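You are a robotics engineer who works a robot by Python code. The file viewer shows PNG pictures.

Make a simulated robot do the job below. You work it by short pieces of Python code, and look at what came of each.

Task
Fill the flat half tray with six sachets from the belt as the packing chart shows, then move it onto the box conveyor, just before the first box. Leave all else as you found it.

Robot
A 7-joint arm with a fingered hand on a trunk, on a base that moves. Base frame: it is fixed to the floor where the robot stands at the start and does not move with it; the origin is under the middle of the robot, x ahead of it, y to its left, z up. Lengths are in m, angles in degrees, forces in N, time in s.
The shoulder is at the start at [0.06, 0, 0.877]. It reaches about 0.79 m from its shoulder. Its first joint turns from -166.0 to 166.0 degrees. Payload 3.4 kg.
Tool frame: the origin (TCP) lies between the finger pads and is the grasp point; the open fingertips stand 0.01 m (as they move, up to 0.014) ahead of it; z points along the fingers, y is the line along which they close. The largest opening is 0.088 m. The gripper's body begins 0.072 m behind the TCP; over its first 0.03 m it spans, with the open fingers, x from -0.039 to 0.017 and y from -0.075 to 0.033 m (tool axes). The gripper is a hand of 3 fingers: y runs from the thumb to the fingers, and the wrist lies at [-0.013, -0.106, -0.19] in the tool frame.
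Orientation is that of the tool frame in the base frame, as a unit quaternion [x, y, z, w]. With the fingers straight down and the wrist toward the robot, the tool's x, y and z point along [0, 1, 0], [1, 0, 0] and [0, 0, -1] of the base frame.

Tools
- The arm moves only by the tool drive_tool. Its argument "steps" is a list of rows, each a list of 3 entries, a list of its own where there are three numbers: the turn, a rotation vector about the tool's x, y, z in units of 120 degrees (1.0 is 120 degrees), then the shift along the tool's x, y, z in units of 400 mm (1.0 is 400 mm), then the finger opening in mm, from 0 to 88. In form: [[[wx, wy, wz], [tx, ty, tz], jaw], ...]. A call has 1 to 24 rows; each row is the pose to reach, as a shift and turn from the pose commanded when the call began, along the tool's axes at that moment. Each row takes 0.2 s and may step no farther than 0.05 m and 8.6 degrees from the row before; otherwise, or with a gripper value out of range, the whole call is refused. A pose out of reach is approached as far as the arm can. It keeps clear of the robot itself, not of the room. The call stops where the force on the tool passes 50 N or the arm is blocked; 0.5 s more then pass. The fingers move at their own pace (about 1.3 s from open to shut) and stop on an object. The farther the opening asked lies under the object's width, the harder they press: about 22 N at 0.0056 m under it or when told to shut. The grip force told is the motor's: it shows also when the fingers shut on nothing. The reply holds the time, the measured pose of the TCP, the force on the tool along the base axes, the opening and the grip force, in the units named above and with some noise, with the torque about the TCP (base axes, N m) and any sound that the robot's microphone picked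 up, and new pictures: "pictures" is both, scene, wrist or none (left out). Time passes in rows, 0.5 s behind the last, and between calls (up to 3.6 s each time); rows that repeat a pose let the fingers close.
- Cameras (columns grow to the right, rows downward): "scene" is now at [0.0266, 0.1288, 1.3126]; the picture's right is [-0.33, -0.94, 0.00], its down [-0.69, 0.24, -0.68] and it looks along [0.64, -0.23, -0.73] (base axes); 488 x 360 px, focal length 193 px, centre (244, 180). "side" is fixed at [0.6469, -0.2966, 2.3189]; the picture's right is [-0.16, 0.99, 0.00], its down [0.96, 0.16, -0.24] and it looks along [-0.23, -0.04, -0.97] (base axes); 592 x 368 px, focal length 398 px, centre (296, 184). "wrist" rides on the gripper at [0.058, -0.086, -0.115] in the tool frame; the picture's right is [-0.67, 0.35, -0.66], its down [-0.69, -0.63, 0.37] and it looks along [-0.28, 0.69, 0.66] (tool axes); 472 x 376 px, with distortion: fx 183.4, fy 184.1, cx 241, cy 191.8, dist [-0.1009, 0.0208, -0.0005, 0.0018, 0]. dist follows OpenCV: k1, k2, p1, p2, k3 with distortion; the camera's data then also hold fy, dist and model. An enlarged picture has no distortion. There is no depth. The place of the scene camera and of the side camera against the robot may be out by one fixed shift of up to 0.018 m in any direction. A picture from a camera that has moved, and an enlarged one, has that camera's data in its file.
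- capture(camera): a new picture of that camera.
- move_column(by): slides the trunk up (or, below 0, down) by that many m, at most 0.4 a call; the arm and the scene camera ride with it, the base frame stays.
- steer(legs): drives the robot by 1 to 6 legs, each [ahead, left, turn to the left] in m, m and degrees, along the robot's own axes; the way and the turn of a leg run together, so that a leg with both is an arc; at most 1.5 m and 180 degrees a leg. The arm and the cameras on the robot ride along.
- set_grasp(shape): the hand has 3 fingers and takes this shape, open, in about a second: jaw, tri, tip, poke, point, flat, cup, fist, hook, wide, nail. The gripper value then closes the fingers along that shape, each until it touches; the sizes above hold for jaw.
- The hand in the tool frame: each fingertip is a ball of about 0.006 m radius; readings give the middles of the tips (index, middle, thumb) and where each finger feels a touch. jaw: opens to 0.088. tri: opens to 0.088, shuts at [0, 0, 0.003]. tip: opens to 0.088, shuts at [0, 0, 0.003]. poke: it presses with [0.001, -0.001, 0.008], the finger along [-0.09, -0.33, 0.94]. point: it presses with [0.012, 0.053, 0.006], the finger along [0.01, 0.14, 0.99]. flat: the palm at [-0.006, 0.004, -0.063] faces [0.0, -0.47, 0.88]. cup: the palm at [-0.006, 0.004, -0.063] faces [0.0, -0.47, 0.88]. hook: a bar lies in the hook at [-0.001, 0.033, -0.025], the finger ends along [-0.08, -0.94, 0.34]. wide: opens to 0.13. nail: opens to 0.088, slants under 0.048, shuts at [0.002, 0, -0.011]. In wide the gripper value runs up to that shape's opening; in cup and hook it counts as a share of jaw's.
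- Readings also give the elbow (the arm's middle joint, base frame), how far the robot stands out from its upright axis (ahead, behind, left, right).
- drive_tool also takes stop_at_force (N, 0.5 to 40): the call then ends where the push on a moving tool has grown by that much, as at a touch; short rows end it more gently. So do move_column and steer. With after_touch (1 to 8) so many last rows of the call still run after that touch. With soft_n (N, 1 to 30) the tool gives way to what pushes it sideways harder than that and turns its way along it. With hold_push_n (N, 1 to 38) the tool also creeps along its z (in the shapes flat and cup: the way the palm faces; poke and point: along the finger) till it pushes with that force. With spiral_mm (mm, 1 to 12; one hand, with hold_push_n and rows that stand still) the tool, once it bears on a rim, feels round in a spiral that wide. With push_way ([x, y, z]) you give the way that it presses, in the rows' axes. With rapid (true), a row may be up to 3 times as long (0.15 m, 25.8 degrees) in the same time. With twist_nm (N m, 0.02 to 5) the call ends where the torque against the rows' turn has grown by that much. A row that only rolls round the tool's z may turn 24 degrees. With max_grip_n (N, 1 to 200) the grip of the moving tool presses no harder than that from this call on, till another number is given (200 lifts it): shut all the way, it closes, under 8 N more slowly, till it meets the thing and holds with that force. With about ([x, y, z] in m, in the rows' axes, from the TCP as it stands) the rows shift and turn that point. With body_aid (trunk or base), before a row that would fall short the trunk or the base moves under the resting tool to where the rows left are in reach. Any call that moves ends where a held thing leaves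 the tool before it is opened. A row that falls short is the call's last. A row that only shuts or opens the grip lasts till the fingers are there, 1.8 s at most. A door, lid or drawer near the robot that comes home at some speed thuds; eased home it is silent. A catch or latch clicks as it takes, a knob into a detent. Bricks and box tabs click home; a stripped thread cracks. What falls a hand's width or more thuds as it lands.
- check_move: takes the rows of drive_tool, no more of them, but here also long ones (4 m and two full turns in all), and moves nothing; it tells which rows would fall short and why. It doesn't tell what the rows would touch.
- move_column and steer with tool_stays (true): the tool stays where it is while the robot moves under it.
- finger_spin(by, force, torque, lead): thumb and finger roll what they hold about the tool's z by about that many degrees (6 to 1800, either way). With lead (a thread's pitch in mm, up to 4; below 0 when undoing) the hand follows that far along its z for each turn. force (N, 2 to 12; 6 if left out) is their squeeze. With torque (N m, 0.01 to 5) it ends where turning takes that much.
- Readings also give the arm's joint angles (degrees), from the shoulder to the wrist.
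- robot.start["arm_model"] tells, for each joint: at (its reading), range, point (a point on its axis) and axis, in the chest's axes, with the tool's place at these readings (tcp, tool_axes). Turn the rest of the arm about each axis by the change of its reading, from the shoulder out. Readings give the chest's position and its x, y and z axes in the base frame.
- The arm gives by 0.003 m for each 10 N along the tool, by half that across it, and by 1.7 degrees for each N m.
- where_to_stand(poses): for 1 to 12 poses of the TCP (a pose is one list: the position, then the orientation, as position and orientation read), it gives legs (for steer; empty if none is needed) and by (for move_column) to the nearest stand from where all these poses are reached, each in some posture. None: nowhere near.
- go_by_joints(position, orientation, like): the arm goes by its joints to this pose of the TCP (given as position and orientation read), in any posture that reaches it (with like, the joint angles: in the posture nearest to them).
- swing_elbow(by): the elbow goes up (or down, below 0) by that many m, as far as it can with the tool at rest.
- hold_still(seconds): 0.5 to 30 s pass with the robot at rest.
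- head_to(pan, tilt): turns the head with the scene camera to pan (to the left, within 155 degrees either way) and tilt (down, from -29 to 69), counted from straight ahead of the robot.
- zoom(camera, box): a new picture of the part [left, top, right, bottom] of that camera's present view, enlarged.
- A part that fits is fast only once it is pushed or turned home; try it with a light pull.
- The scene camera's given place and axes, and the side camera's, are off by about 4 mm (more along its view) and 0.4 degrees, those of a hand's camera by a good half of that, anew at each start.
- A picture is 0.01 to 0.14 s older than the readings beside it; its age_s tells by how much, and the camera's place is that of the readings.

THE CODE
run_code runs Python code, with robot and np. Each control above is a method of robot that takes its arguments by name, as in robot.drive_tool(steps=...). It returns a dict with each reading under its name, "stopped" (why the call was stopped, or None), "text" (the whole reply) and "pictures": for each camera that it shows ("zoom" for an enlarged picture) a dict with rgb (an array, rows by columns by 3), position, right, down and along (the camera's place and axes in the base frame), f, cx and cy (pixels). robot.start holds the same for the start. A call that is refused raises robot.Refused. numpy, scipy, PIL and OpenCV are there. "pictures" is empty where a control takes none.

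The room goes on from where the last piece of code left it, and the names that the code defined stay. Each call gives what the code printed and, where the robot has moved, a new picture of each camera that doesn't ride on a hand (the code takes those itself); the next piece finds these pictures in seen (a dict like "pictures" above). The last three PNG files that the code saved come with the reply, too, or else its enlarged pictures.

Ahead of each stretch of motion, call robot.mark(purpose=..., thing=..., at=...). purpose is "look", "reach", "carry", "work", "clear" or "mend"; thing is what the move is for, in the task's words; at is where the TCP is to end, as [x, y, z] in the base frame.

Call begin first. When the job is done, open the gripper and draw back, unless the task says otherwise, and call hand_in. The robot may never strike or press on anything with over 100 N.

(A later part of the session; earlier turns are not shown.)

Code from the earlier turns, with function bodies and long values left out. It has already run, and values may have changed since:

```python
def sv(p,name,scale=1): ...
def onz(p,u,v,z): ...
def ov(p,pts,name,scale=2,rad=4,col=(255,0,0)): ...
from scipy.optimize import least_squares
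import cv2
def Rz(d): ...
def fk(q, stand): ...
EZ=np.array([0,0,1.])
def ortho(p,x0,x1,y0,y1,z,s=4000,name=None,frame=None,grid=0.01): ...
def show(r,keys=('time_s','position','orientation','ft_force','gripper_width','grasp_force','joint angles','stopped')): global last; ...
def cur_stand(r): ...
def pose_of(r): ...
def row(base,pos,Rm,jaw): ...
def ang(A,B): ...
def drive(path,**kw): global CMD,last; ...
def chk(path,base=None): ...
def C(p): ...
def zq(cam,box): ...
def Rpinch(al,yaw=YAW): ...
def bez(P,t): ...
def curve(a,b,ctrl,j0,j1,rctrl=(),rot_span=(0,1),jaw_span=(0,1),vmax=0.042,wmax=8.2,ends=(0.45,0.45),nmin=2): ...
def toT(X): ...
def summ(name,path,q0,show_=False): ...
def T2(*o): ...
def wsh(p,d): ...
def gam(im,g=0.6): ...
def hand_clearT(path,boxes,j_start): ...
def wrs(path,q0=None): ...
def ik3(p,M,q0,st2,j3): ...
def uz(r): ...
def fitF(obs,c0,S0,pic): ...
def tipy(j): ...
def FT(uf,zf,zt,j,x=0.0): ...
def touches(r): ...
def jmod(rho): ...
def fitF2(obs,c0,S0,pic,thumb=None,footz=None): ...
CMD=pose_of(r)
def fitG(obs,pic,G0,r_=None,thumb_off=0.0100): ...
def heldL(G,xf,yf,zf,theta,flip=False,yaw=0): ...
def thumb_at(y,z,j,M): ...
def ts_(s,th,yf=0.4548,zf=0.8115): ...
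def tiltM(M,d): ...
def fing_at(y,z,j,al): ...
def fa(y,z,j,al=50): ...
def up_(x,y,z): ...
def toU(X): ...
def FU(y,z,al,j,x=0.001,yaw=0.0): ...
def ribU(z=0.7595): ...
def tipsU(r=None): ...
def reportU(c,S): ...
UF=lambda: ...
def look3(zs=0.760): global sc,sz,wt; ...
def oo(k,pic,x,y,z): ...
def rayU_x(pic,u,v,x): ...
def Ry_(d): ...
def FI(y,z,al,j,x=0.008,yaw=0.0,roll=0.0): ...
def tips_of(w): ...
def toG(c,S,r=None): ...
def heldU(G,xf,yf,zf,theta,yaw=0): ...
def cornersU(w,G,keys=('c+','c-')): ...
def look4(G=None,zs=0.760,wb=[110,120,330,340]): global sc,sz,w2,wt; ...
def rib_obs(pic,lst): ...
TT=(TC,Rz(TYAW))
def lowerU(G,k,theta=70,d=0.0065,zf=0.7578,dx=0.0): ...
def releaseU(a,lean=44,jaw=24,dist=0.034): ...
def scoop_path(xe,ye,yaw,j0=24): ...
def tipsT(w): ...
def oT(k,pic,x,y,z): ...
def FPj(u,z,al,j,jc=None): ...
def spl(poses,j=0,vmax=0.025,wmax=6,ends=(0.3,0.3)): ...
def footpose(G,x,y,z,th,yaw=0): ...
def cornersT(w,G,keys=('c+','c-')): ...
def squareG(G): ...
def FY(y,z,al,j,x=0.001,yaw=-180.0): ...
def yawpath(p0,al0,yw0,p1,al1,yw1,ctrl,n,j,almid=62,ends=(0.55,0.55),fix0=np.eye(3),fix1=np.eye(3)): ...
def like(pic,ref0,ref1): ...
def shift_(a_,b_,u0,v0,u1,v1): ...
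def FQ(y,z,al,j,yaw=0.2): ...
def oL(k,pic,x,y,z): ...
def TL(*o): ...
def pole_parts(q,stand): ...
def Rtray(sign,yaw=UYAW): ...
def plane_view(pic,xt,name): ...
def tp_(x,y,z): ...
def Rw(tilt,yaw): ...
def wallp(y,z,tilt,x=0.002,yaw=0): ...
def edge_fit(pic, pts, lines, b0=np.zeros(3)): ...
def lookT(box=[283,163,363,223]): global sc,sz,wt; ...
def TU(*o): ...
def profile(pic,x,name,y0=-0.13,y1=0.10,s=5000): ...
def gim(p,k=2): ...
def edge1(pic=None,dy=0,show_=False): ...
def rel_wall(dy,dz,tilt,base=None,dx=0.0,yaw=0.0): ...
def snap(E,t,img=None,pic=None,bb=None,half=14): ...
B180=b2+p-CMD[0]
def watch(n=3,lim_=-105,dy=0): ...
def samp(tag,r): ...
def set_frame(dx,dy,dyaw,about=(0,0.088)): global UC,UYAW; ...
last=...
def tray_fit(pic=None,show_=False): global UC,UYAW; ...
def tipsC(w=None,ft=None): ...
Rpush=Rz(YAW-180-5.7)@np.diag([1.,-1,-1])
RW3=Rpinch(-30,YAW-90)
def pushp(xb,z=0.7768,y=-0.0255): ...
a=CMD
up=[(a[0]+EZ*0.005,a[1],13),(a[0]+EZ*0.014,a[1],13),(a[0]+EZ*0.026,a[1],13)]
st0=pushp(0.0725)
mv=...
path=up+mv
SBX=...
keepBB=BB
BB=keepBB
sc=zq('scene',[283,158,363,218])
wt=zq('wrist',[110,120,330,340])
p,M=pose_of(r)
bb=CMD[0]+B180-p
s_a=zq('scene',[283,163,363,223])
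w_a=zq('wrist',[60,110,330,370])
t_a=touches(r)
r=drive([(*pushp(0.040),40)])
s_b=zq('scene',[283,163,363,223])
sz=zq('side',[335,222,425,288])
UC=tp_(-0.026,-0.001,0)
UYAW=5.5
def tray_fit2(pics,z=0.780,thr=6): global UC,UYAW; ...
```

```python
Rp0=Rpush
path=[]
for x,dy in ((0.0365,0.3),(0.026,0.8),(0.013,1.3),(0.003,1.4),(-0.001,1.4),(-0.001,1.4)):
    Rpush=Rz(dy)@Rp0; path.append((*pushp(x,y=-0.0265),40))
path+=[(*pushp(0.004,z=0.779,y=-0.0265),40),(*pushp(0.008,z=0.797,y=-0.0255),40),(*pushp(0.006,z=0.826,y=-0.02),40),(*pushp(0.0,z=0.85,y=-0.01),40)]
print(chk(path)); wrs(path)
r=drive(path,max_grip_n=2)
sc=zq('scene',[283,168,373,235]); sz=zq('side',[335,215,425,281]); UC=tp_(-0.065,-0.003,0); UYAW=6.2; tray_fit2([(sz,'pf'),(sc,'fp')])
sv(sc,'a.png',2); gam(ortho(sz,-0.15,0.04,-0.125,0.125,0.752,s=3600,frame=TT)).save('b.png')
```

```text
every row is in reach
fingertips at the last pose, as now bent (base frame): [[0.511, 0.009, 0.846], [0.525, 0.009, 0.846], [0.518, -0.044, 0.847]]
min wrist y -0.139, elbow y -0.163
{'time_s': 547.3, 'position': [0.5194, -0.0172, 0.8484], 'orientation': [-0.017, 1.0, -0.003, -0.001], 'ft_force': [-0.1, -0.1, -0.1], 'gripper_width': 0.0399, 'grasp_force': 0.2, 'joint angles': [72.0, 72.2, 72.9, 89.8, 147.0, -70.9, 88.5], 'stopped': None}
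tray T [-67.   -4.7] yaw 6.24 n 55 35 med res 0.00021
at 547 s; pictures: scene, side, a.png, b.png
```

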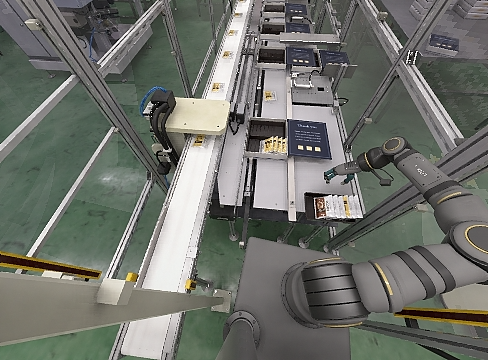

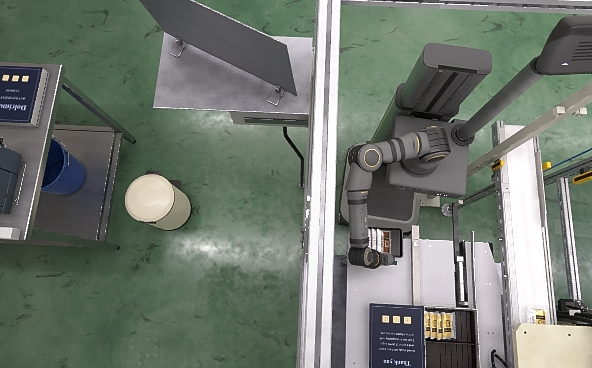

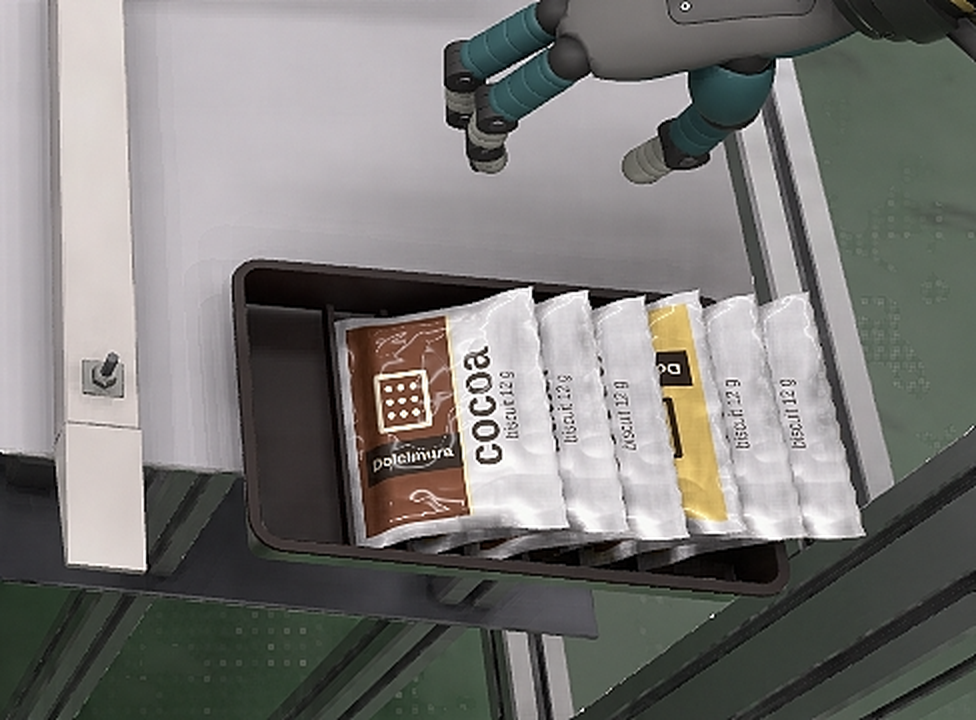

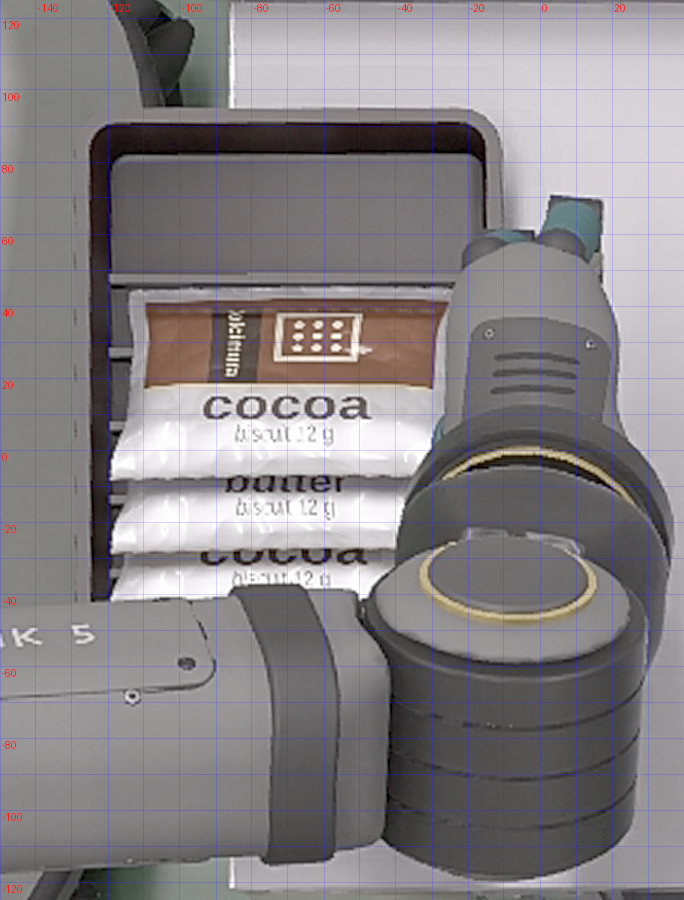

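```python
st_=cur_stand(last); s2=(st_[0]-0.245,st_[1],st_[2],st_[3]); q0=np.array(last['joint angles'])
pre=tp_(-0.165,-0.03,0.752); gr=tp_(-0.115,-0.03,0.766); ln=tp_(-0.115,0.228,0.766)
for j3 in (25,35,45,55):
    for X in (pre,gr,ln):
        q,e=ik3(X,RW3,[50,88,j3,90,-50,-58,160],s2,j3); P=fk(q,s2)[2]; print(j3,q.round(0),round(e,4),'elb',P[3].round(2),'wr',P[5].round(2))
qe,_=ik3(pre,RW3,[50,88,35,90,-50,-58,160],s2,35)
for name,qq in (('unflipped',qe),('flipped',qe*[1,1,1,1,1,-1,1]+[0,0,0,0,180,0,-180])):
    print(name); prev=None; tot=0
    for t in np.linspace(0,1,13):
        q=q0+(qq-q0)*t; p_,M_,P,_=fk(q,s2); cam=p_+M_@[0.058,-0.086,-0.115]
        tot+=0 if prev is None else ang(prev,M_); prev=M_
        print(round(t,2),'tcp',p_.round(3),'cam',cam.round(2),'wr',P[5].round(2),'elb',P[3].round(2),round(tot))
```

```text
25 [ 59.  86.  25. 102. -55. -66. 160.] 0.0 elb [ 0.03 -0.14  1.03] wr [ 0.14 -0.06  0.75]
25 [ 50.  83.  25.  96. -48. -63. 164.] 0.0 elb [ 0.06 -0.12  1.04] wr [ 0.18 -0.06  0.76]
25 [  4.  83.  25. 102.  -3. -85. 155.] 0.0 elb [0.14 0.07 1.05] wr [0.16 0.2  0.76]
35 [ 72.  94.  35. 103. -64. -54. 152.] 0.0 elb [-0.02 -0.17  1.  ] wr [ 0.14 -0.06  0.75]
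35 [ 60.  90.  35.  96. -56. -55. 157.] 0.0 elb [ 0.03 -0.14  1.02] wr [ 0.18 -0.06  0.76]
35 [ 16.  90.  35. 102. -14. -83. 143.] 0.0 elb [0.14 0.02 1.02] wr [0.16 0.2  0.76]
45 [ 86. 106.  45. 102. -75. -39. 144.] 0.0 elb [-0.08 -0.17  0.95] wr [ 0.14 -0.06  0.75]
45 [ 71.  99.  45.  96. -63. -44. 149.] 0.0 elb [-0.01 -0.16  0.98] wr [ 0.18 -0.06  0.76]
45 [ 29. 101.  45. 102. -26. -78. 129.] 0.0 elb [ 0.11 -0.03  0.97] wr [0.16 0.2  0.76]
55 [107. 129.  55. 102. -96. -14. 140.] 0.0 elb [-0.15 -0.12  0.87] wr [ 0.14 -0.06  0.75]
55 [ 83. 112.  55.  96. -72. -31. 140.] 0.0 elb [-0.06 -0.16  0.93] wr [ 0.18 -0.06  0.76]
55 [ 44. 118.  55. 102. -40. -68. 112.] 0.0 elb [ 0.06 -0.06  0.91] wr [0.16 0.2  0.76]
unflipped
0.0 tcp [ 0.275 -0.019  0.848] cam [ 0.22 -0.11  0.96] wr [ 0.29 -0.12  1.04] elb [-0.01 -0.16  1.11] 0
0.08 tcp [ 0.264 -0.074  0.799] cam [ 0.21 -0.13  0.93] wr [ 0.29 -0.12  1.01] elb [-0.01 -0.16  1.11] 16
0.17 tcp [ 0.258 -0.13   0.765] cam [ 0.21 -0.15  0.91] wr [ 0.28 -0.12  0.98] elb [-0.01 -0.16  1.1 ] 31
0.25 tcp [ 0.257 -0.182  0.745] cam [ 0.2  -0.17  0.89] wr [ 0.27 -0.12  0.95] elb [-0.01 -0.16  1.09] 45
0.33 tcp [ 0.263 -0.226  0.737] cam [ 0.2  -0.18  0.87] wr [ 0.26 -0.12  0.93] elb [-0.01 -0.17  1.08] 59
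0.42 tcp [ 0.277 -0.257  0.737] cam [ 0.2  -0.19  0.85] wr [ 0.25 -0.12  0.9 ] elb [-0.01 -0.17  1.07] 73
0.5 tcp [ 0.296 -0.274  0.743] cam [ 0.2  -0.2   0.84] wr [ 0.24 -0.11  0.87] elb [-0.01 -0.17  1.06] 86
0.58 tcp [ 0.319 -0.273  0.751] cam [ 0.2  -0.2   0.83] wr [ 0.22 -0.1   0.85] elb [-0.01 -0.17  1.05] 100
0.67 tcp [ 0.341 -0.255  0.758] cam [ 0.21 -0.2   0.82] wr [ 0.21 -0.1   0.83] elb [-0.01 -0.17  1.04] 113
0.75 tcp [ 0.359 -0.221  0.763] cam [ 0.21 -0.19  0.8 ] wr [ 0.19 -0.09  0.81] elb [-0.01 -0.17  1.03] 127
0.83 tcp [ 0.369 -0.174  0.763] cam [ 0.22 -0.18  0.79] wr [ 0.17 -0.08  0.78] elb [-0.01 -0.17  1.02] 141
0.92 tcp [ 0.368 -0.116  0.76 ] cam [ 0.22 -0.15  0.78] wr [ 0.15 -0.07  0.77] elb [-0.02 -0.17  1.01] 156
1.0 tcp [ 0.353 -0.052  0.752] cam [ 0.22 -0.13  0.77] wr [ 0.14 -0.06  0.75] elb [-0.02 -0.17  1.  ] 170
flipped
0.0 tcp [ 0.275 -0.019  0.848] cam [ 0.22 -0.11  0.96] wr [ 0.29 -0.12  1.04] elb [-0.01 -0.16  1.11] 0
0.08 tcp [ 0.302 -0.026  0.816] cam [ 0.23 -0.11  0.92] wr [ 0.29 -0.12  1.01] elb [-0.01 -0.16  1.11] 11
0.17 tcp [ 0.326 -0.035  0.788] cam [ 0.24 -0.12  0.88] wr [ 0.28 -0.12  0.98] elb [-0.01 -0.16  1.1 ] 23
0.25 tcp [ 0.347 -0.044  0.765] cam [ 0.25 -0.13  0.85] wr [ 0.27 -0.12  0.95] elb [-0.01 -0.16  1.09] 35
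0.33 tcp [ 0.366 -0.053  0.747] cam [ 0.26 -0.14  0.82] wr [ 0.26 -0.12  0.93] elb [-0.01 -0.17  1.08] 47
0.42 tcp [ 0.38  -0.061  0.734] cam [ 0.27 -0.14  0.8 ] wr [ 0.25 -0.12  0.9 ] elb [-0.01 -0.17  1.07] 59
0.5 tcp [ 0.39  -0.067  0.726] cam [ 0.27 -0.15  0.78] wr [ 0.24 -0.11  0.87] elb [-0.01 -0.17  1.06] 72
0.58 tcp [ 0.396 -0.07   0.723] cam [ 0.27 -0.15  0.77] wr [ 0.22 -0.1   0.85] elb [-0.01 -0.17  1.05] 84
0.67 tcp [ 0.397 -0.071  0.723] cam [ 0.27 -0.15  0.76] wr [ 0.21 -0.1   0.83] elb [-0.01 -0.17  1.04] 97
0.75 tcp [ 0.393 -0.069  0.727] cam [ 0.27 -0.15  0.76] wr [ 0.19 -0.09  0.81] elb [-0.01 -0.17  1.03] 109
0.83 tcp [ 0.384 -0.065  0.733] cam [ 0.25 -0.14  0.76] wr [ 0.17 -0.08  0.78] elb [-0.01 -0.17  1.02] 122
0.92 tcp [ 0.371 -0.059  0.742] cam [ 0.24 -0.14  0.77] wr [ 0.15 -0.07  0.77] elb [-0.02 -0.17  1.01] 134
1.0 tcp [ 0.353 -0.052  0.752] cam [ 0.22 -0.13  0.77] wr [ 0.14 -0.06  0.75] elb [-0.02 -0.17  1.  ] 145
at 547 s; pictures: none, as the robot has not moved
```

```python
robot.mark(purpose='reach',thing='half tray: its overhanging side',at=(CMD[0]-np.array([0.245,0,0])).tolist())
r=robot.steer(legs=[[-0.245,0,0]]); show(r); print(r['text'])
CMD=pose_of(r)
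sz=zq('side',[335,215,425,281]); tray_fit2([(sz,'pfn')]); print(edge1(sz))
gam(ortho(sz,-0.15,0.04,-0.135,0.115,0.780,s=3600,frame=TT)).save('b.png')
```

```text
{'time_s': 549.1, 'position': [0.2787, -0.0175, 0.8487], 'orientation': [-0.018, 1.0, -0.005, -0.001], 'ft_force': [0.2, 0.3, -0.1], 'gripper_width': 0.0399, 'grasp_force': 0.0, 'joint angles': [71.9, 72.2, 72.9, 89.7, 147.0, -71.0, 88.5], 'stopped': None}
time_s: 549.1
position: [0.2787, -0.0175, 0.8487]
orientation: [-0.018, 1.0, -0.005, -0.001]
ft_force: [0.2, 0.3, -0.1]
ft_torque: [-0.02, -0.01, 0.05]
gripper_width: 0.0399
grasp_force: 0.0
shape: wide
fingertips: [[0.0043, 0.0257, 0.0033], [-0.0095, 0.0261, 0.0031], [-0.0003, -0.0268, 0.0021]]
joint angles: [71.9, 72.2, 72.9, 89.7, 147.0, -71.0, 88.5]
elbow: [-0.0086, -0.1564, 1.1188]
trunk travel left (down, up): [-0.518, 0.072]
robot x, y, heading: [-0.1749, 0.0757, 0.2]
stands out: [0.507, 0.27, 0.279, 0.297]
chest position: [-0.1745, 0.0726, 1.0449]
chest axes: [[1.0, 0.003, -0.0006], [-0.003, 1.0, 0.0], [0.0006, 0.0, 1.0]]
head pan, tilt: [11.9, 57.9]
tray T [-71.1  -5.8] yaw 6.46 n 16 14 med res 2e-05
(-99.1, 95)
at 549 s; pictures: scene, side, b.png
```

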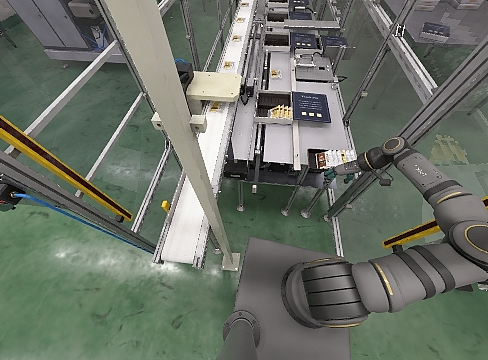

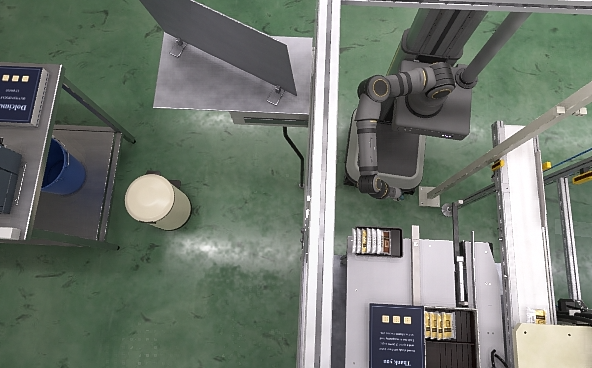

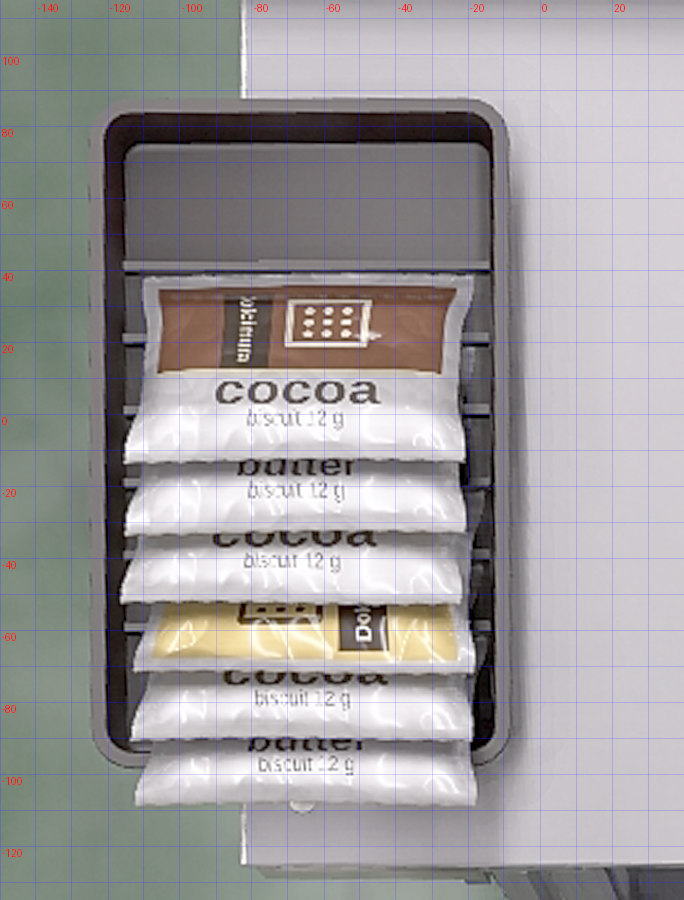

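```python
UC=tp_(-0.067,-0.005,0); UYAW=6.35
st_=cur_stand(last); q0=np.array(last['joint angles'])
RW3=Rpinch(-30,UYAW-90)
pre=up_(-0.098,-0.0245,0.766)
qe,_=ik3(pre,RW3,[50,88,35,90,-50,-58,160],st_,36); print(qe.round(0))
def swing(b1,b6,b2=0,b4=0,n=23):
    ts=np.linspace(0,1,201); Q=[q0+(qe-q0)*t+np.sin(np.pi*t)*np.array([b1,b2,0,b4,0,b6,0]) for t in ts]
    F=[fk(q,st_) for q in Q]; d0=CMD[0]-F[0][0]
    cost=np.r_[0,np.cumsum([max(np.linalg.norm(a_[0]-b_[0])/0.045,ang(a_[1],b_[1])/8.3) for a_,b_ in zip(F[:-1],F[1:])])]
    w=np.ones(n); w[0]=0.55; w[-1]=0.4; w[-2]=0.75; ss=np.cumsum(w)/w.sum()*cost[-1]; idx=[min(200,int(round(np.interp(s_,cost,np.arange(201))))) for s_ in ss]
    return [(F[i][0]+d0*(1-ts[i]),F[i][1],40+14*ts[i]) for i in idx],[F[i] for i in idx],cost[-1]/w.sum()
for b1,b6,b2,b4 in ((-25,25,-8,8),(-30,22,-12,12),(-20,28,-8,10)):
    sw,F,c_=swing(b1,b6,b2,b4)
    print(b1,b6,'step share %.2f'%c_,'min y tcp %.3f cam %.3f'%(min(w[0][1] for w in sw),min((w[0]+w[1]@[0.058,-0.086,-0.115])[1] for w in sw)),'max x %.3f'%max(w[0][0] for w in sw))
sw,F,c_=swing(-25,25,-8,8)
qs=summ('sw',sw,q0)
for w,f_,q in zip(sw,F,qs): print(w[0].round(3),'wr',f_[2][5].round(2),q.round(0))
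print(chk(sw))
```

```text
[ 74.  91.  36. 106. -64. -54. 151.]
-25 25 step share 0.82 min y tcp -0.052 cam -0.125 max x 0.426
-30 22 step share 0.83 min y tcp -0.052 cam -0.125 max x 0.421
-20 28 step share 0.82 min y tcp -0.052 cam -0.125 max x 0.412
sw 23 end [ 73.  91.  35. 106. -63. -55. 152.] lim 19 err 0.0000 pole 0.275 self -0.096 dq 15
[ 0.282 -0.018  0.84 ] wr [ 0.3  -0.11  1.04] [ 71.  71.  72.  91. 145. -69.  89.]
[ 0.291 -0.019  0.821] wr [ 0.3  -0.09  1.03] [ 67.  70.  69.  92. 139. -65.  90.]
[ 0.3   -0.02   0.807] wr [ 0.31 -0.07  1.02] [ 65.  68.  67.  93. 135. -61.  91.]
[ 0.312 -0.02   0.795] wr [ 0.31 -0.05  1.01] [ 61.  67.  64.  95. 129. -56.  93.]
[ 0.323 -0.018  0.787] wr [ 0.31 -0.03  1.  ] [ 58.  66.  62.  96. 124. -53.  94.]
[ 0.337 -0.015  0.779] wr [ 0.31 -0.01  0.99] [ 55.  64.  59.  97. 118. -48.  96.]
[ 0.349 -0.011  0.775] wr [0.3  0.01 0.99] [ 52.  63.  57.  98. 113. -44.  98.]
[ 0.362 -0.005  0.772] wr [0.3  0.02 0.98] [ 49.  62.  54. 100. 107. -40. 101.]
[0.375 0.003 0.769] wr [0.3  0.04 0.97] [ 46.  61.  51. 101. 100. -36. 105.]
[0.388 0.013 0.768] wr [0.29 0.05 0.96] [ 42.  60.  47. 102.  90. -32. 110.]
[0.397 0.022 0.767] wr [0.29 0.06 0.95] [ 39.  59.  45. 103.  81. -29. 116.]
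[0.406 0.031 0.767] wr [0.28 0.07 0.94] [ 38.  59.  43. 104.  69. -27. 124.]
[0.414 0.04  0.766] wr [0.27 0.07 0.93] [ 38.  61.  43. 105.  55. -28. 130.]
[0.42  0.045 0.764] wr [0.27 0.07 0.92] [ 39.  64.  44. 106.  43. -30. 133.]
[0.423 0.048 0.763] wr [0.26 0.07 0.9 ] [ 41.  67.  44. 107.  31. -32. 135.]
[0.426 0.045 0.76 ] wr [0.25 0.06 0.89] [ 44.  70.  45. 107.  20. -34. 136.]
[0.425 0.035 0.758] wr [0.24 0.05 0.87] [ 47.  74.  45. 108.   7. -37. 137.]
[0.422 0.019 0.757] wr [0.22 0.03 0.85] [ 52.  78.  44. 108.  -6. -39. 138.]
[ 0.413 -0.002  0.757] wr [0.21 0.   0.83] [ 57.  82.  43. 108. -20. -42. 139.]
[ 0.401 -0.022  0.758] wr [ 0.19 -0.02  0.81] [ 62.  85.  41. 107. -33. -45. 142.]
[ 0.381 -0.04   0.761] wr [ 0.16 -0.04  0.79] [ 68.  88.  39. 107. -48. -49. 146.]
[ 0.363 -0.049  0.764] wr [ 0.15 -0.06  0.77] [ 71.  90.  37. 106. -58. -52. 150.]
[ 0.353 -0.052  0.766] wr [ 0.14 -0.06  0.76] [ 73.  91.  35. 106. -63. -55. 152.]
every row is in reach
fingertips at the last pose, as now bent (base frame): [[0.368, -0.054, 0.745], [0.367, -0.04, 0.745], [0.341, -0.052, 0.79]]
at 549 s; pictures: scene, side
```

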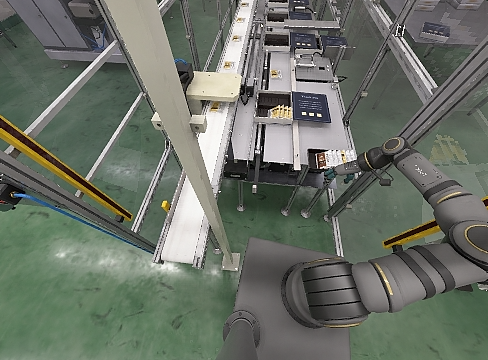

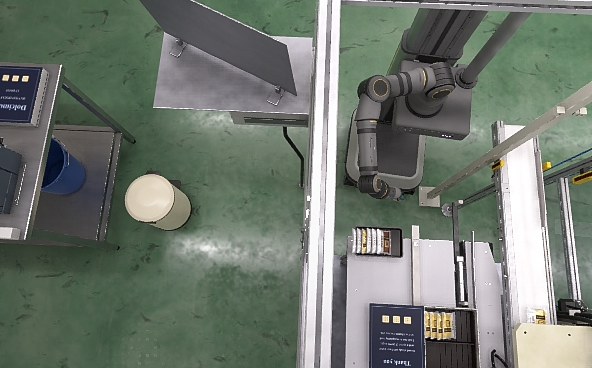

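```python
def swing2(n=20):
    ts=np.linspace(0,1,161); p0=CMD[0]; Q=[]; q=q0.copy()
    Pp=[p0,np.array([0.275,-0.01,0.79]),np.array([0.27,-0.05,0.766]),pre]
    for t in ts:
        qn=q0+(qe-q0)*t+np.sin(np.pi*t)*np.array([-22,-8,0,15,0,22,0]); X=bez(Pp,t)
        so=least_squares(lambda v:np.r_[(fk(np.r_[v,qn[4:]],st_)[0]-X)*1000,(v-qn[:4])*[0.02,0.02,0.1,0.02]],qn[:4]); Q.append(np.r_[so.x,qn[4:]])
    F=[fk(q,st_) for q in Q]
    cost=np.r_[0,np.cumsum([max(np.linalg.norm(a_[0]-b_[0])/0.045,ang(a_[1],b_[1])/8.3) for a_,b_ in zip(F[:-1],F[1:])])]
    w=np.ones(n); w[0]=0.55; w[-1]=0.4; w[-2]=0.75; ss=np.cumsum(w)/w.sum()*cost[-1]; idx=[min(160,int(round(np.interp(s_,cost,np.arange(161))))) for s_ in ss]
    print('share',cost[-1]/w.sum())
    out=[(F[i][0],F[i][1],40+14*ts[i]) for i in idx]; out[-1]=(pre,RW3,54)
    return out,[Q[i] for i in idx]
sw,Qs=swing2(22)
qs=summ('sw',sw,q0)
for w,q,qd in zip(sw,qs,Qs):
    P=fk(q,st_)[2]; print(w[0].round(3),'wr',P[5].round(2),'elb',P[3].round(2),q.round(0),qd.round(0)[4:])
print(max(ang(a_[1],b_[1]) for a_,b_ in zip([CMD]+sw[:-1],sw)))
t_=robot.check_move(steps=[row(CMD,*w) for w in sw]); print(t_['text'])
```

```text
share 0.8897525807923495
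sw 22 end [ 82.  98.  42. 106. -69. -45. 146.] lim 11 err 0.0000 pole 0.275 self -0.096 dq 19
[ 0.279 -0.017  0.847] wr [ 0.3  -0.11  1.04] elb [-0.   -0.15  1.12] [ 71.  70.  72.  92. 145. -70.  89.] [144. -70.  89.]
[ 0.278 -0.017  0.843] wr [ 0.3  -0.09  1.05] elb [ 0.   -0.15  1.14] [ 69.  67.  71.  94. 141. -68.  90.] [140. -68.  90.]
[ 0.278 -0.017  0.839] wr [ 0.29 -0.06  1.05] elb [ 0.01 -0.14  1.15] [ 68.  64.  70.  98. 136. -65.  91.] [135. -66.  92.]
[ 0.278 -0.017  0.835] wr [ 0.29 -0.03  1.05] elb [ 0.01 -0.13  1.16] [ 66.  60.  69. 101. 132. -63.  93.] [130. -64.  94.]
[ 0.278 -0.017  0.831] wr [ 0.28 -0.01  1.05] elb [ 0.01 -0.12  1.17] [ 64.  58.  68. 105. 127. -60.  94.] [125. -62.  95.]
[ 0.277 -0.017  0.827] wr [0.27 0.   1.04] elb [ 0.02 -0.11  1.18] [ 63.  55.  66. 108. 122. -58.  95.] [119. -60.  97.]
[ 0.277 -0.017  0.823] wr [0.26 0.02 1.04] elb [ 0.02 -0.1   1.19] [ 61.  52.  64. 113. 116. -54.  97.] [113. -57.  99.]
[ 0.277 -0.018  0.818] wr [0.24 0.04 1.03] elb [ 0.02 -0.09  1.2 ] [ 59.  50.  62. 117. 109. -51.  99.] [105. -55. 101.]
[ 0.277 -0.019  0.813] wr [0.23 0.05 1.01] elb [ 0.02 -0.09  1.21] [ 58.  47.  60. 121. 102. -47. 102.] [ 97. -52. 103.]
[ 0.277 -0.021  0.807] wr [0.21 0.05 1.  ] elb [ 0.02 -0.08  1.21] [ 57.  46.  57. 125.  92. -43. 106.] [ 88. -49. 106.]
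[ 0.278 -0.023  0.801] wr [0.19 0.05 0.99] elb [ 0.02 -0.08  1.22] [ 57.  44.  54. 129.  79. -39. 112.] [ 76. -46. 110.]
[ 0.279 -0.026  0.794] wr [0.17 0.04 0.97] elb [ 0.01 -0.08  1.21] [ 58.  45.  51. 133.  63. -36. 119.] [ 63. -43. 113.]
[ 0.282 -0.029  0.788] wr [0.15 0.03 0.96] elb [ 0.01 -0.1   1.2 ] [ 61.  48.  50. 135.  47. -36. 125.] [ 48. -41. 118.]
[ 0.287 -0.034  0.781] wr [0.14 0.01 0.93] elb [-0.   -0.12  1.18] [ 67.  54.  49. 136.  28. -38. 129.] [ 30. -40. 123.]
[ 0.293 -0.039  0.776] wr [ 0.13 -0.    0.91] elb [-0.02 -0.15  1.15] [ 72.  61.  48. 135.  12. -40. 131.] [ 13. -40. 128.]
[ 0.302 -0.043  0.772] wr [ 0.12 -0.02  0.89] elb [-0.03 -0.17  1.11] [ 77.  70.  46. 133.  -4. -41. 132.] [ -5. -41. 133.]
[ 0.311 -0.046  0.769] wr [ 0.11 -0.02  0.86] elb [-0.05 -0.18  1.08] [ 81.  77.  45. 129. -18. -43. 133.] [-19. -44. 138.]
[ 0.321 -0.049  0.768] wr [ 0.11 -0.03  0.83] elb [-0.06 -0.18  1.04] [ 83.  85.  44. 125. -31. -43. 135.] [-32. -46. 141.]
[ 0.332 -0.05   0.767] wr [ 0.12 -0.04  0.81] elb [-0.06 -0.18  1.02] [ 84.  91.  43. 119. -45. -44. 138.] [-44. -49. 145.]
[ 0.342 -0.051  0.766] wr [ 0.13 -0.05  0.78] elb [-0.06 -0.18  0.99] [ 84.  96.  42. 113. -58. -44. 141.] [-55. -51. 148.]
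[ 0.35  -0.051  0.766] wr [ 0.13 -0.06  0.77] elb [-0.06 -0.18  0.98] [ 83.  98.  42. 108. -66. -45. 145.] [-61. -53. 150.]
[ 0.353 -0.052  0.766] wr [ 0.14 -0.06  0.76] elb [-0.06 -0.18  0.98] [ 82.  98.  42. 106. -69. -45. 146.] [-64. -54. 151.]
8.161612794853555
every row is in reach
fingertips at the last pose, as now bent (base frame): [[0.368, -0.054, 0.745], [0.367, -0.04, 0.745], [0.341, -0.052, 0.79]]
at 549 s; pictures: scene, side
```

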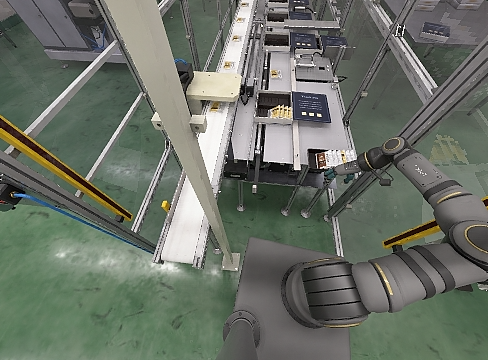

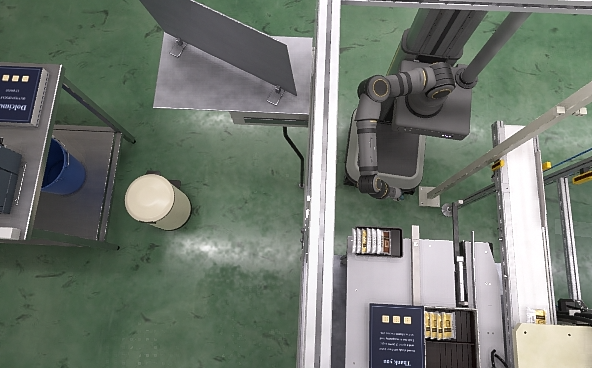

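```python
S=C(seen['scene']); S_old=dict(S); S_old['position']=np.array(S['position'])+[0.2398,0,0.008]
def vplane(pic,pts):
    return np.array([onz(pic,u,v,0.5)[:2] for u,v in pts]),np.array(pic['position'][:2])
A1,c1_=vplane(S,[(385,245),(440,230)]); A2,c2_=vplane(S_old,[(395,313),(480,320)])
for a_ in A1:
    for b_ in A2:
        t=np.linalg.solve(np.array([a_-c1_,-(b_-c2_)]).T,c2_-c1_); print('post',(c1_+t[0]*(a_-c1_)).round(3))
keepBB=BB; BB=np.zeros(3); print(hand_clearT(sw,[((-0.126,-0.115,0.752),(0,0.09,0.806)),((-0.145,0.124,0.755),(0,0.151,0.777)),((-0.087,-0.125,0.74),(0.2,0.29,0.752))],40)); BB=keepBB
g1=zq('scene',[330,120,488,300]); sv(g1,'a.png',2)
```

```text
post [ 0.151 -0.289]
post [ 0.152 -0.291]
post [ 0.158 -0.334]
post [ 0.158 -0.335]
[ 99  98  98  99  99 100 101  99  98  96  95  93  92  89  85  77  65  53  40  28  20  17]
at 549 s; pictures: a.png
```

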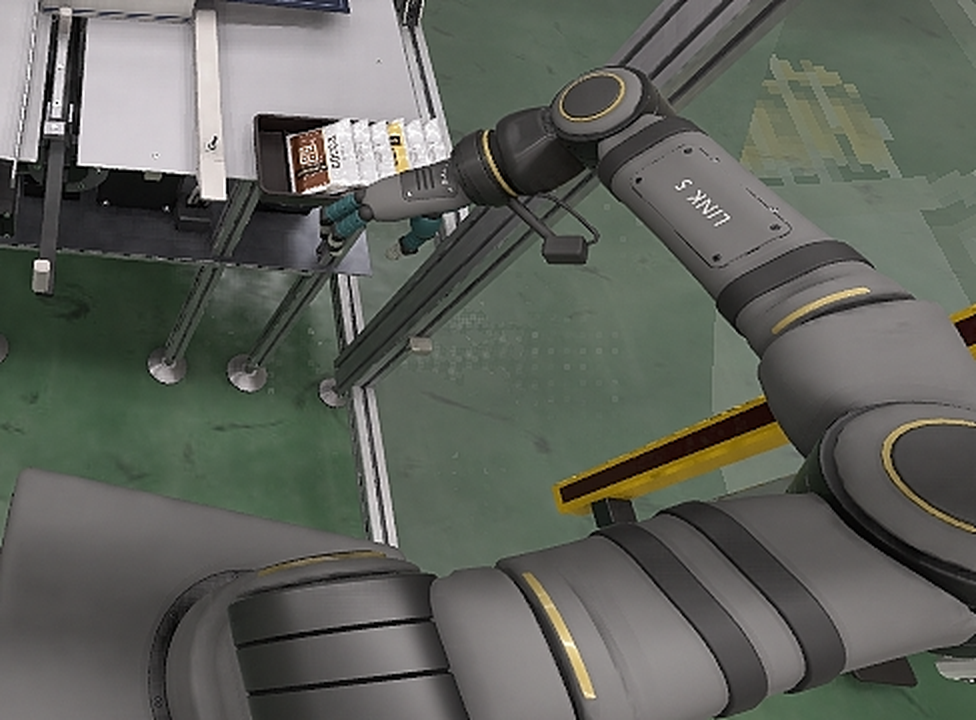

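```python
robot.mark(purpose='reach',thing='half tray: its overhanging side',at=up_(-0.047,-0.0245,0.766).tolist())
r=drive(sw,max_grip_n=2)
p,M=pose_of(r); print('reading-CMD',((p-CMD[0])*1000).round(1),round(ang(M,CMD[1]),2),r['fingertips'],r['elbow'],r['chest position'])
B3=np.zeros(3)
def tips3(ft=None): return [CMD[0]+B3+CMD[1]@np.array(t) for t in (ft or last['fingertips'])]
print([(toU(t)*1000).round(1) for t in tips3()])
sz=zq('side',[340,200,420,275]); ov(C(sz),tips3(),'a.png')
sc=zq('scene',[296,135,366,195]); RIM=[up_(x,y,0.78) for x in (-0.0585,0.0585) for y in (-0.08,0,0.08)]+[up_(-0.052,y,0.752) for y in (-0.07,0.07)]; ov(C(sc),tips3()+RIM,'b.png')
wt=zq('wrist',[110,120,330,340]); ov(wsh(wt,CMD[0]-p),tips3()+RIM,'c.png')
```

```text
{'time_s': 553.9, 'position': [0.3511, -0.0494, 0.7667], 'orientation': [-0.371, 0.335, -0.576, 0.647], 'ft_force': [-0.1, -0.3, -0.3], 'gripper_width': 0.0514, 'grasp_force': 0.1, 'joint angles': [84.1, 100.2, 43.1, 105.9, -70.7, -42.8, 145.4], 'stopped': None}
reading-CMD [-1.5  2.1  0.7] 0.36 [[0.0044, 0.032, 0.0027], [-0.0091, 0.0316, 0.0033], [0.0001, -0.0325, 0.0014]] [-0.0633, -0.1739, 0.9751] [-0.1754, 0.0731, 1.0469]
[array([-79.7, -28.9, 739.6]), array([-79.3, -15.4, 740.3]), array([-113. ,  -24.6,  794.8])]
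at 554 s; pictures: scene, side, a.png, b.png, c.png
```

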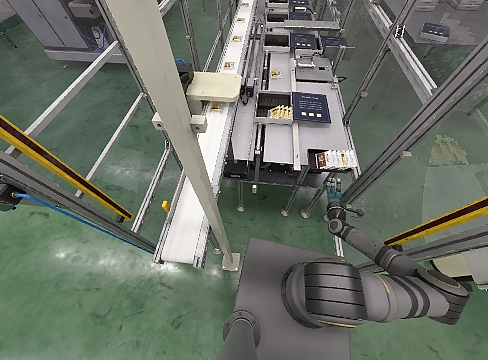

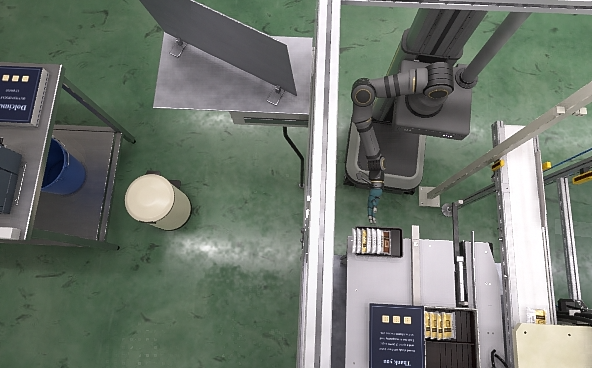

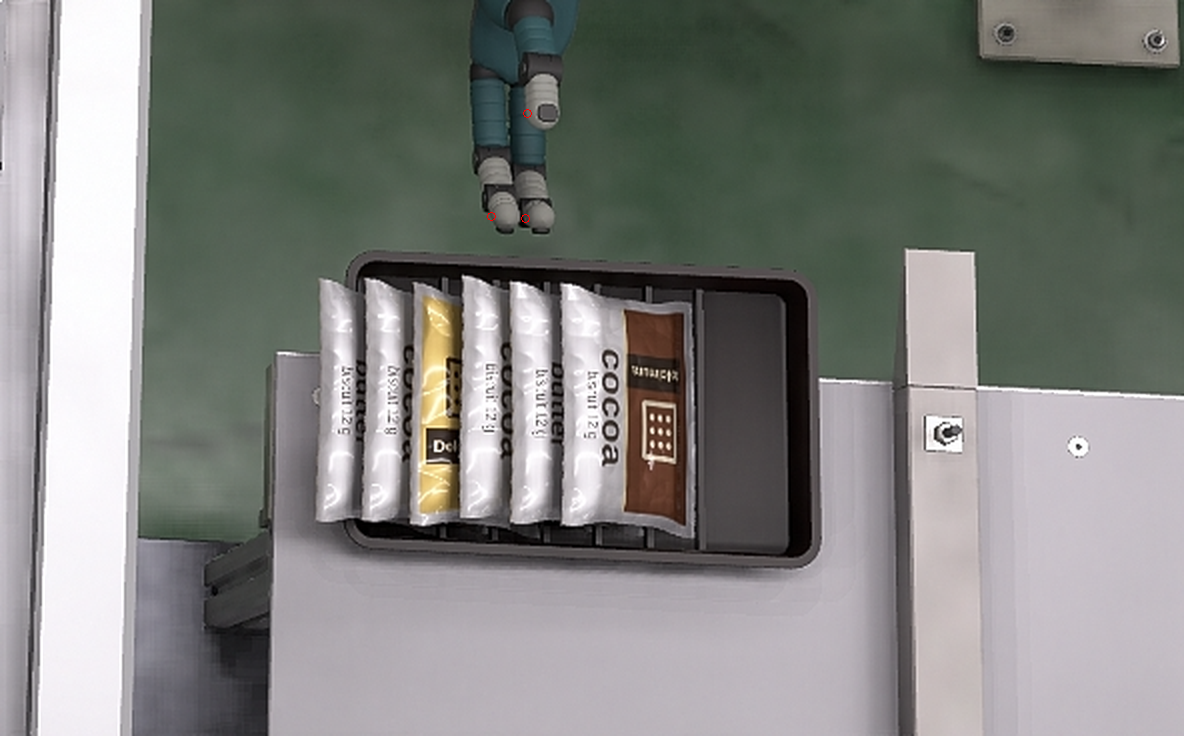

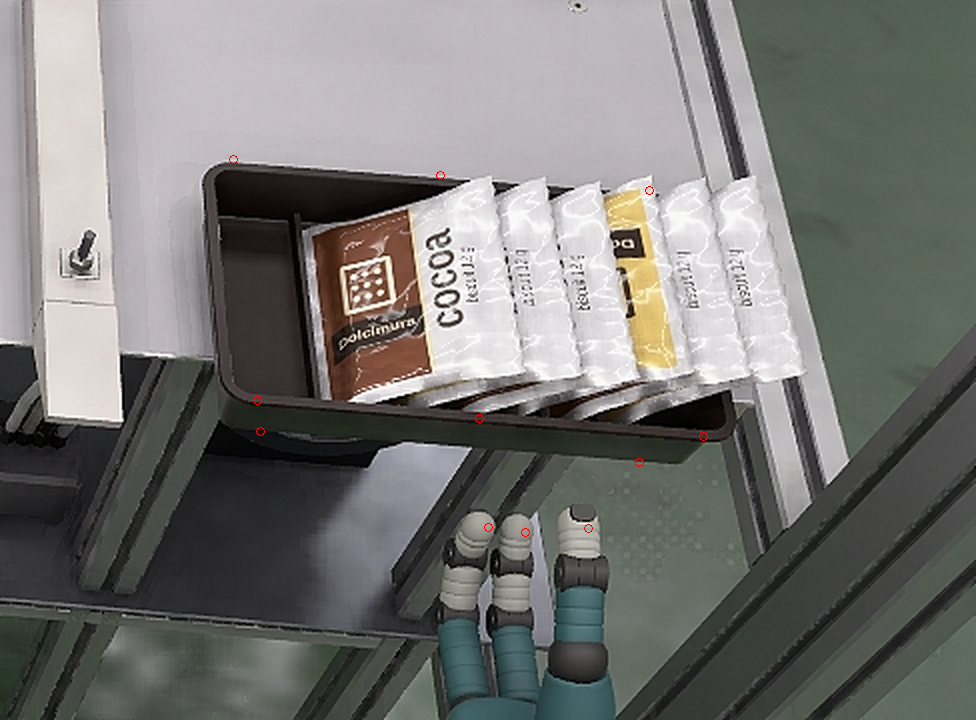

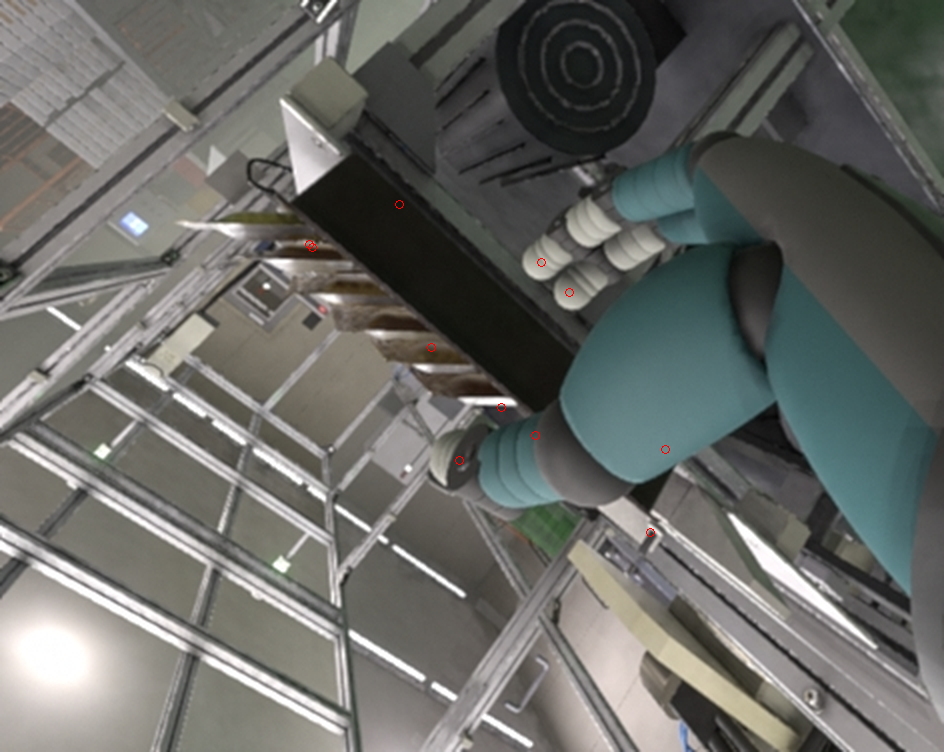

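```python
wz=zq('wrist',[140,120,290,240]); gim(wz).save('c.png')
w3=wsh(wt,CMD[0]-p)
# scene offset from the rim (far edge and near top edge)
for name,(us,vs),(uc,vc),i in (('index',(505,216),(515,528),0),('middle',(540,216),(478,528),1),('thumb',(543,113),(578,523),2)):
    X=T2((sz,us,vs),(sc,uc,vc-4)); X=X[0] if isinstance(X,tuple) else X
    print(name,(toU(X)*1000).round(1),'minus CMD',(Rz(UYAW).T@(X-tips3()[i])*1000).round(1))
gam(ortho(sc,-0.08,0.08,-0.115,0.115,0.780,s=4000,frame=UF())).save('a.png')
fr=(up_(-0.0585,0,0),Rz(UYAW)@np.array([[0,-1,0],[0,0,1],[-1,0,0.]]).T)
gam(ortho(w3,-0.08,0.125,0.72,0.82,0.0,s=5000,frame=fr,grid=0.005)).save('b.png'); print(toU(w3['position']).round(4))
```

```text
index [-79.5 -23.8 744.2] minus CMD [0.2 5.1 4.6]
middle [-80.5  -9.9 744. ] minus CMD [-1.1  5.5  3.7]
thumb [-112.8  -19.3  799.6] minus CMD [0.2 5.3 4.8]
[-0.2418 -0.0826  0.7797]
at 554 s; pictures: c.png, a.png, b.png
```

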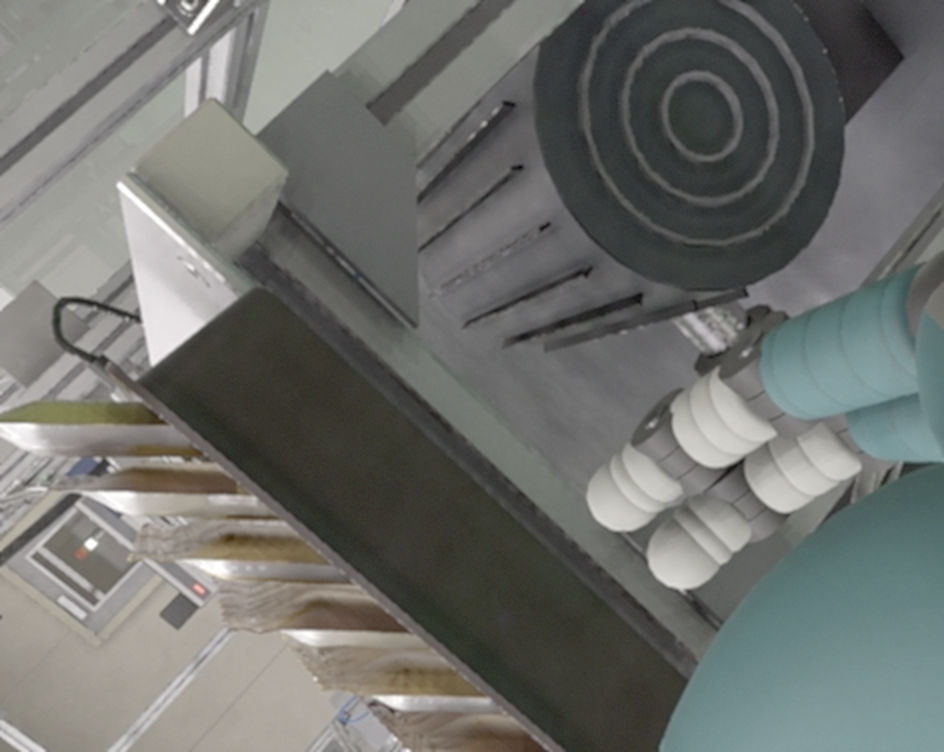

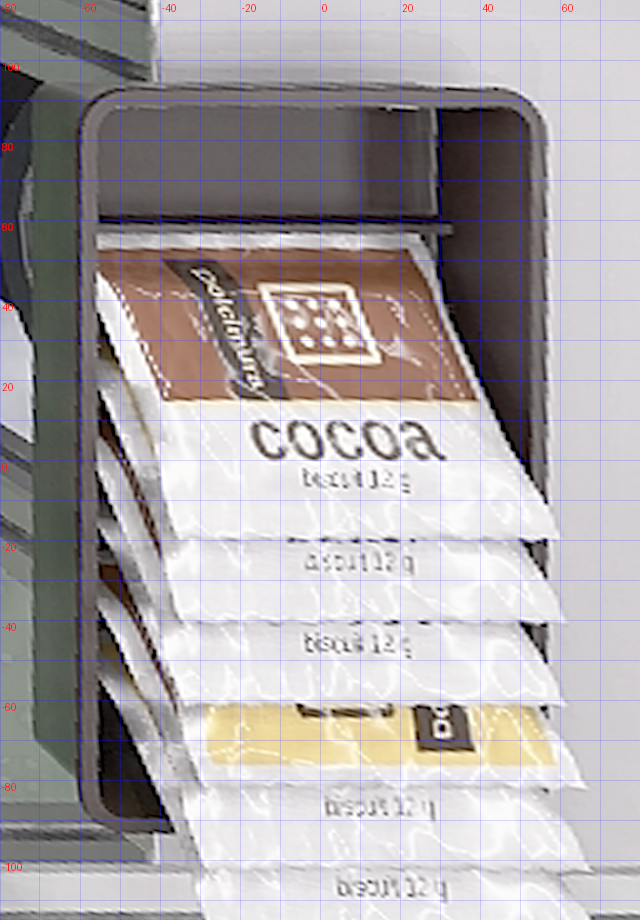

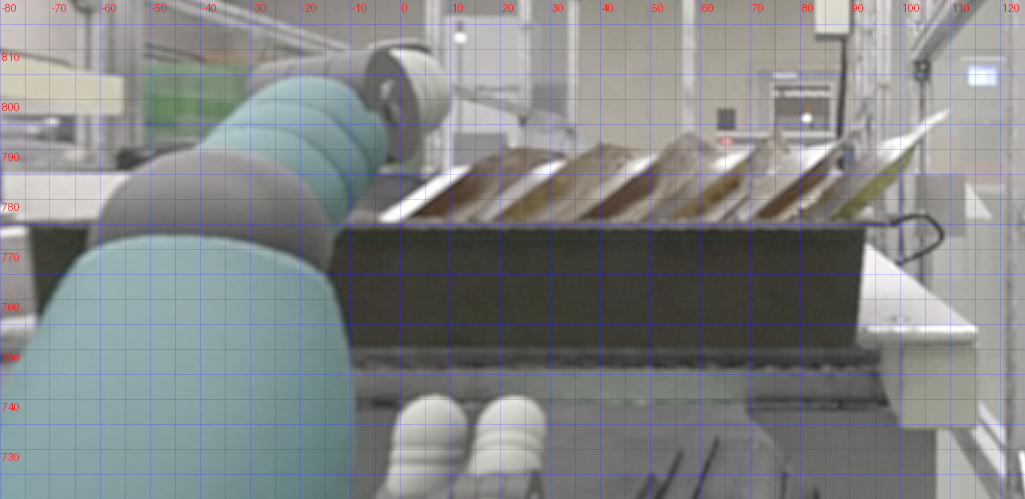

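```python
B3=Rz(UYAW)@np.array([0,0.0053,0.0043])
s6=zq('side',[410,195,500,275]); gam(ortho(s6,-0.30,0.02,0.11,0.42,0.770,s=3000,frame=TT)).save('a.png')
s7=zq('scene',[238,150,288,198]); gam(ortho(s7,-0.30,0.02,0.11,0.42,0.770,s=3000,frame=TT)).save('b.png')
gp=(up_(-0.0472,-0.0315,0.7647)-B3,RW3)
DY=0.2535-toT(UC)[1]; dst=(gp[0]+TT[1]@np.array([0.0,DY,0]),RW3); print('DY',DY)
car=curve(gp,dst,[gp[0]+EZ*0.13,dst[0]+EZ*0.13],30,30,vmax=0.035)
print(len(car),chk([(*gp,30)]+car))
qs=summ('carry',[(*gp,30)]+car,np.array(last['joint angles'])); print(qs[::3].round(0))
```

```text
DY 0.2585
12 every row is in reach
fingertips at the last pose, as now bent (base frame): [[0.394, 0.197, 0.735], [0.393, 0.211, 0.735], [0.361, 0.198, 0.791]]
carry 13 end [ 45. 116.  53. 102. -40. -68. 116.] lim 2 err 0.0000 pole 0.153 self -0.101 dq 12
[[ 76. 104.  48.  94. -70. -39. 149.]
 [ 78.  96.  53. 109. -53. -39. 134.]
 [ 69.  95.  56. 120. -35. -53. 117.]
 [ 54. 106.  56. 115. -33. -66. 110.]
 [ 45. 116.  53. 102. -40. -68. 116.]]
at 554 s; pictures: scene, side, a.png, b.png
```

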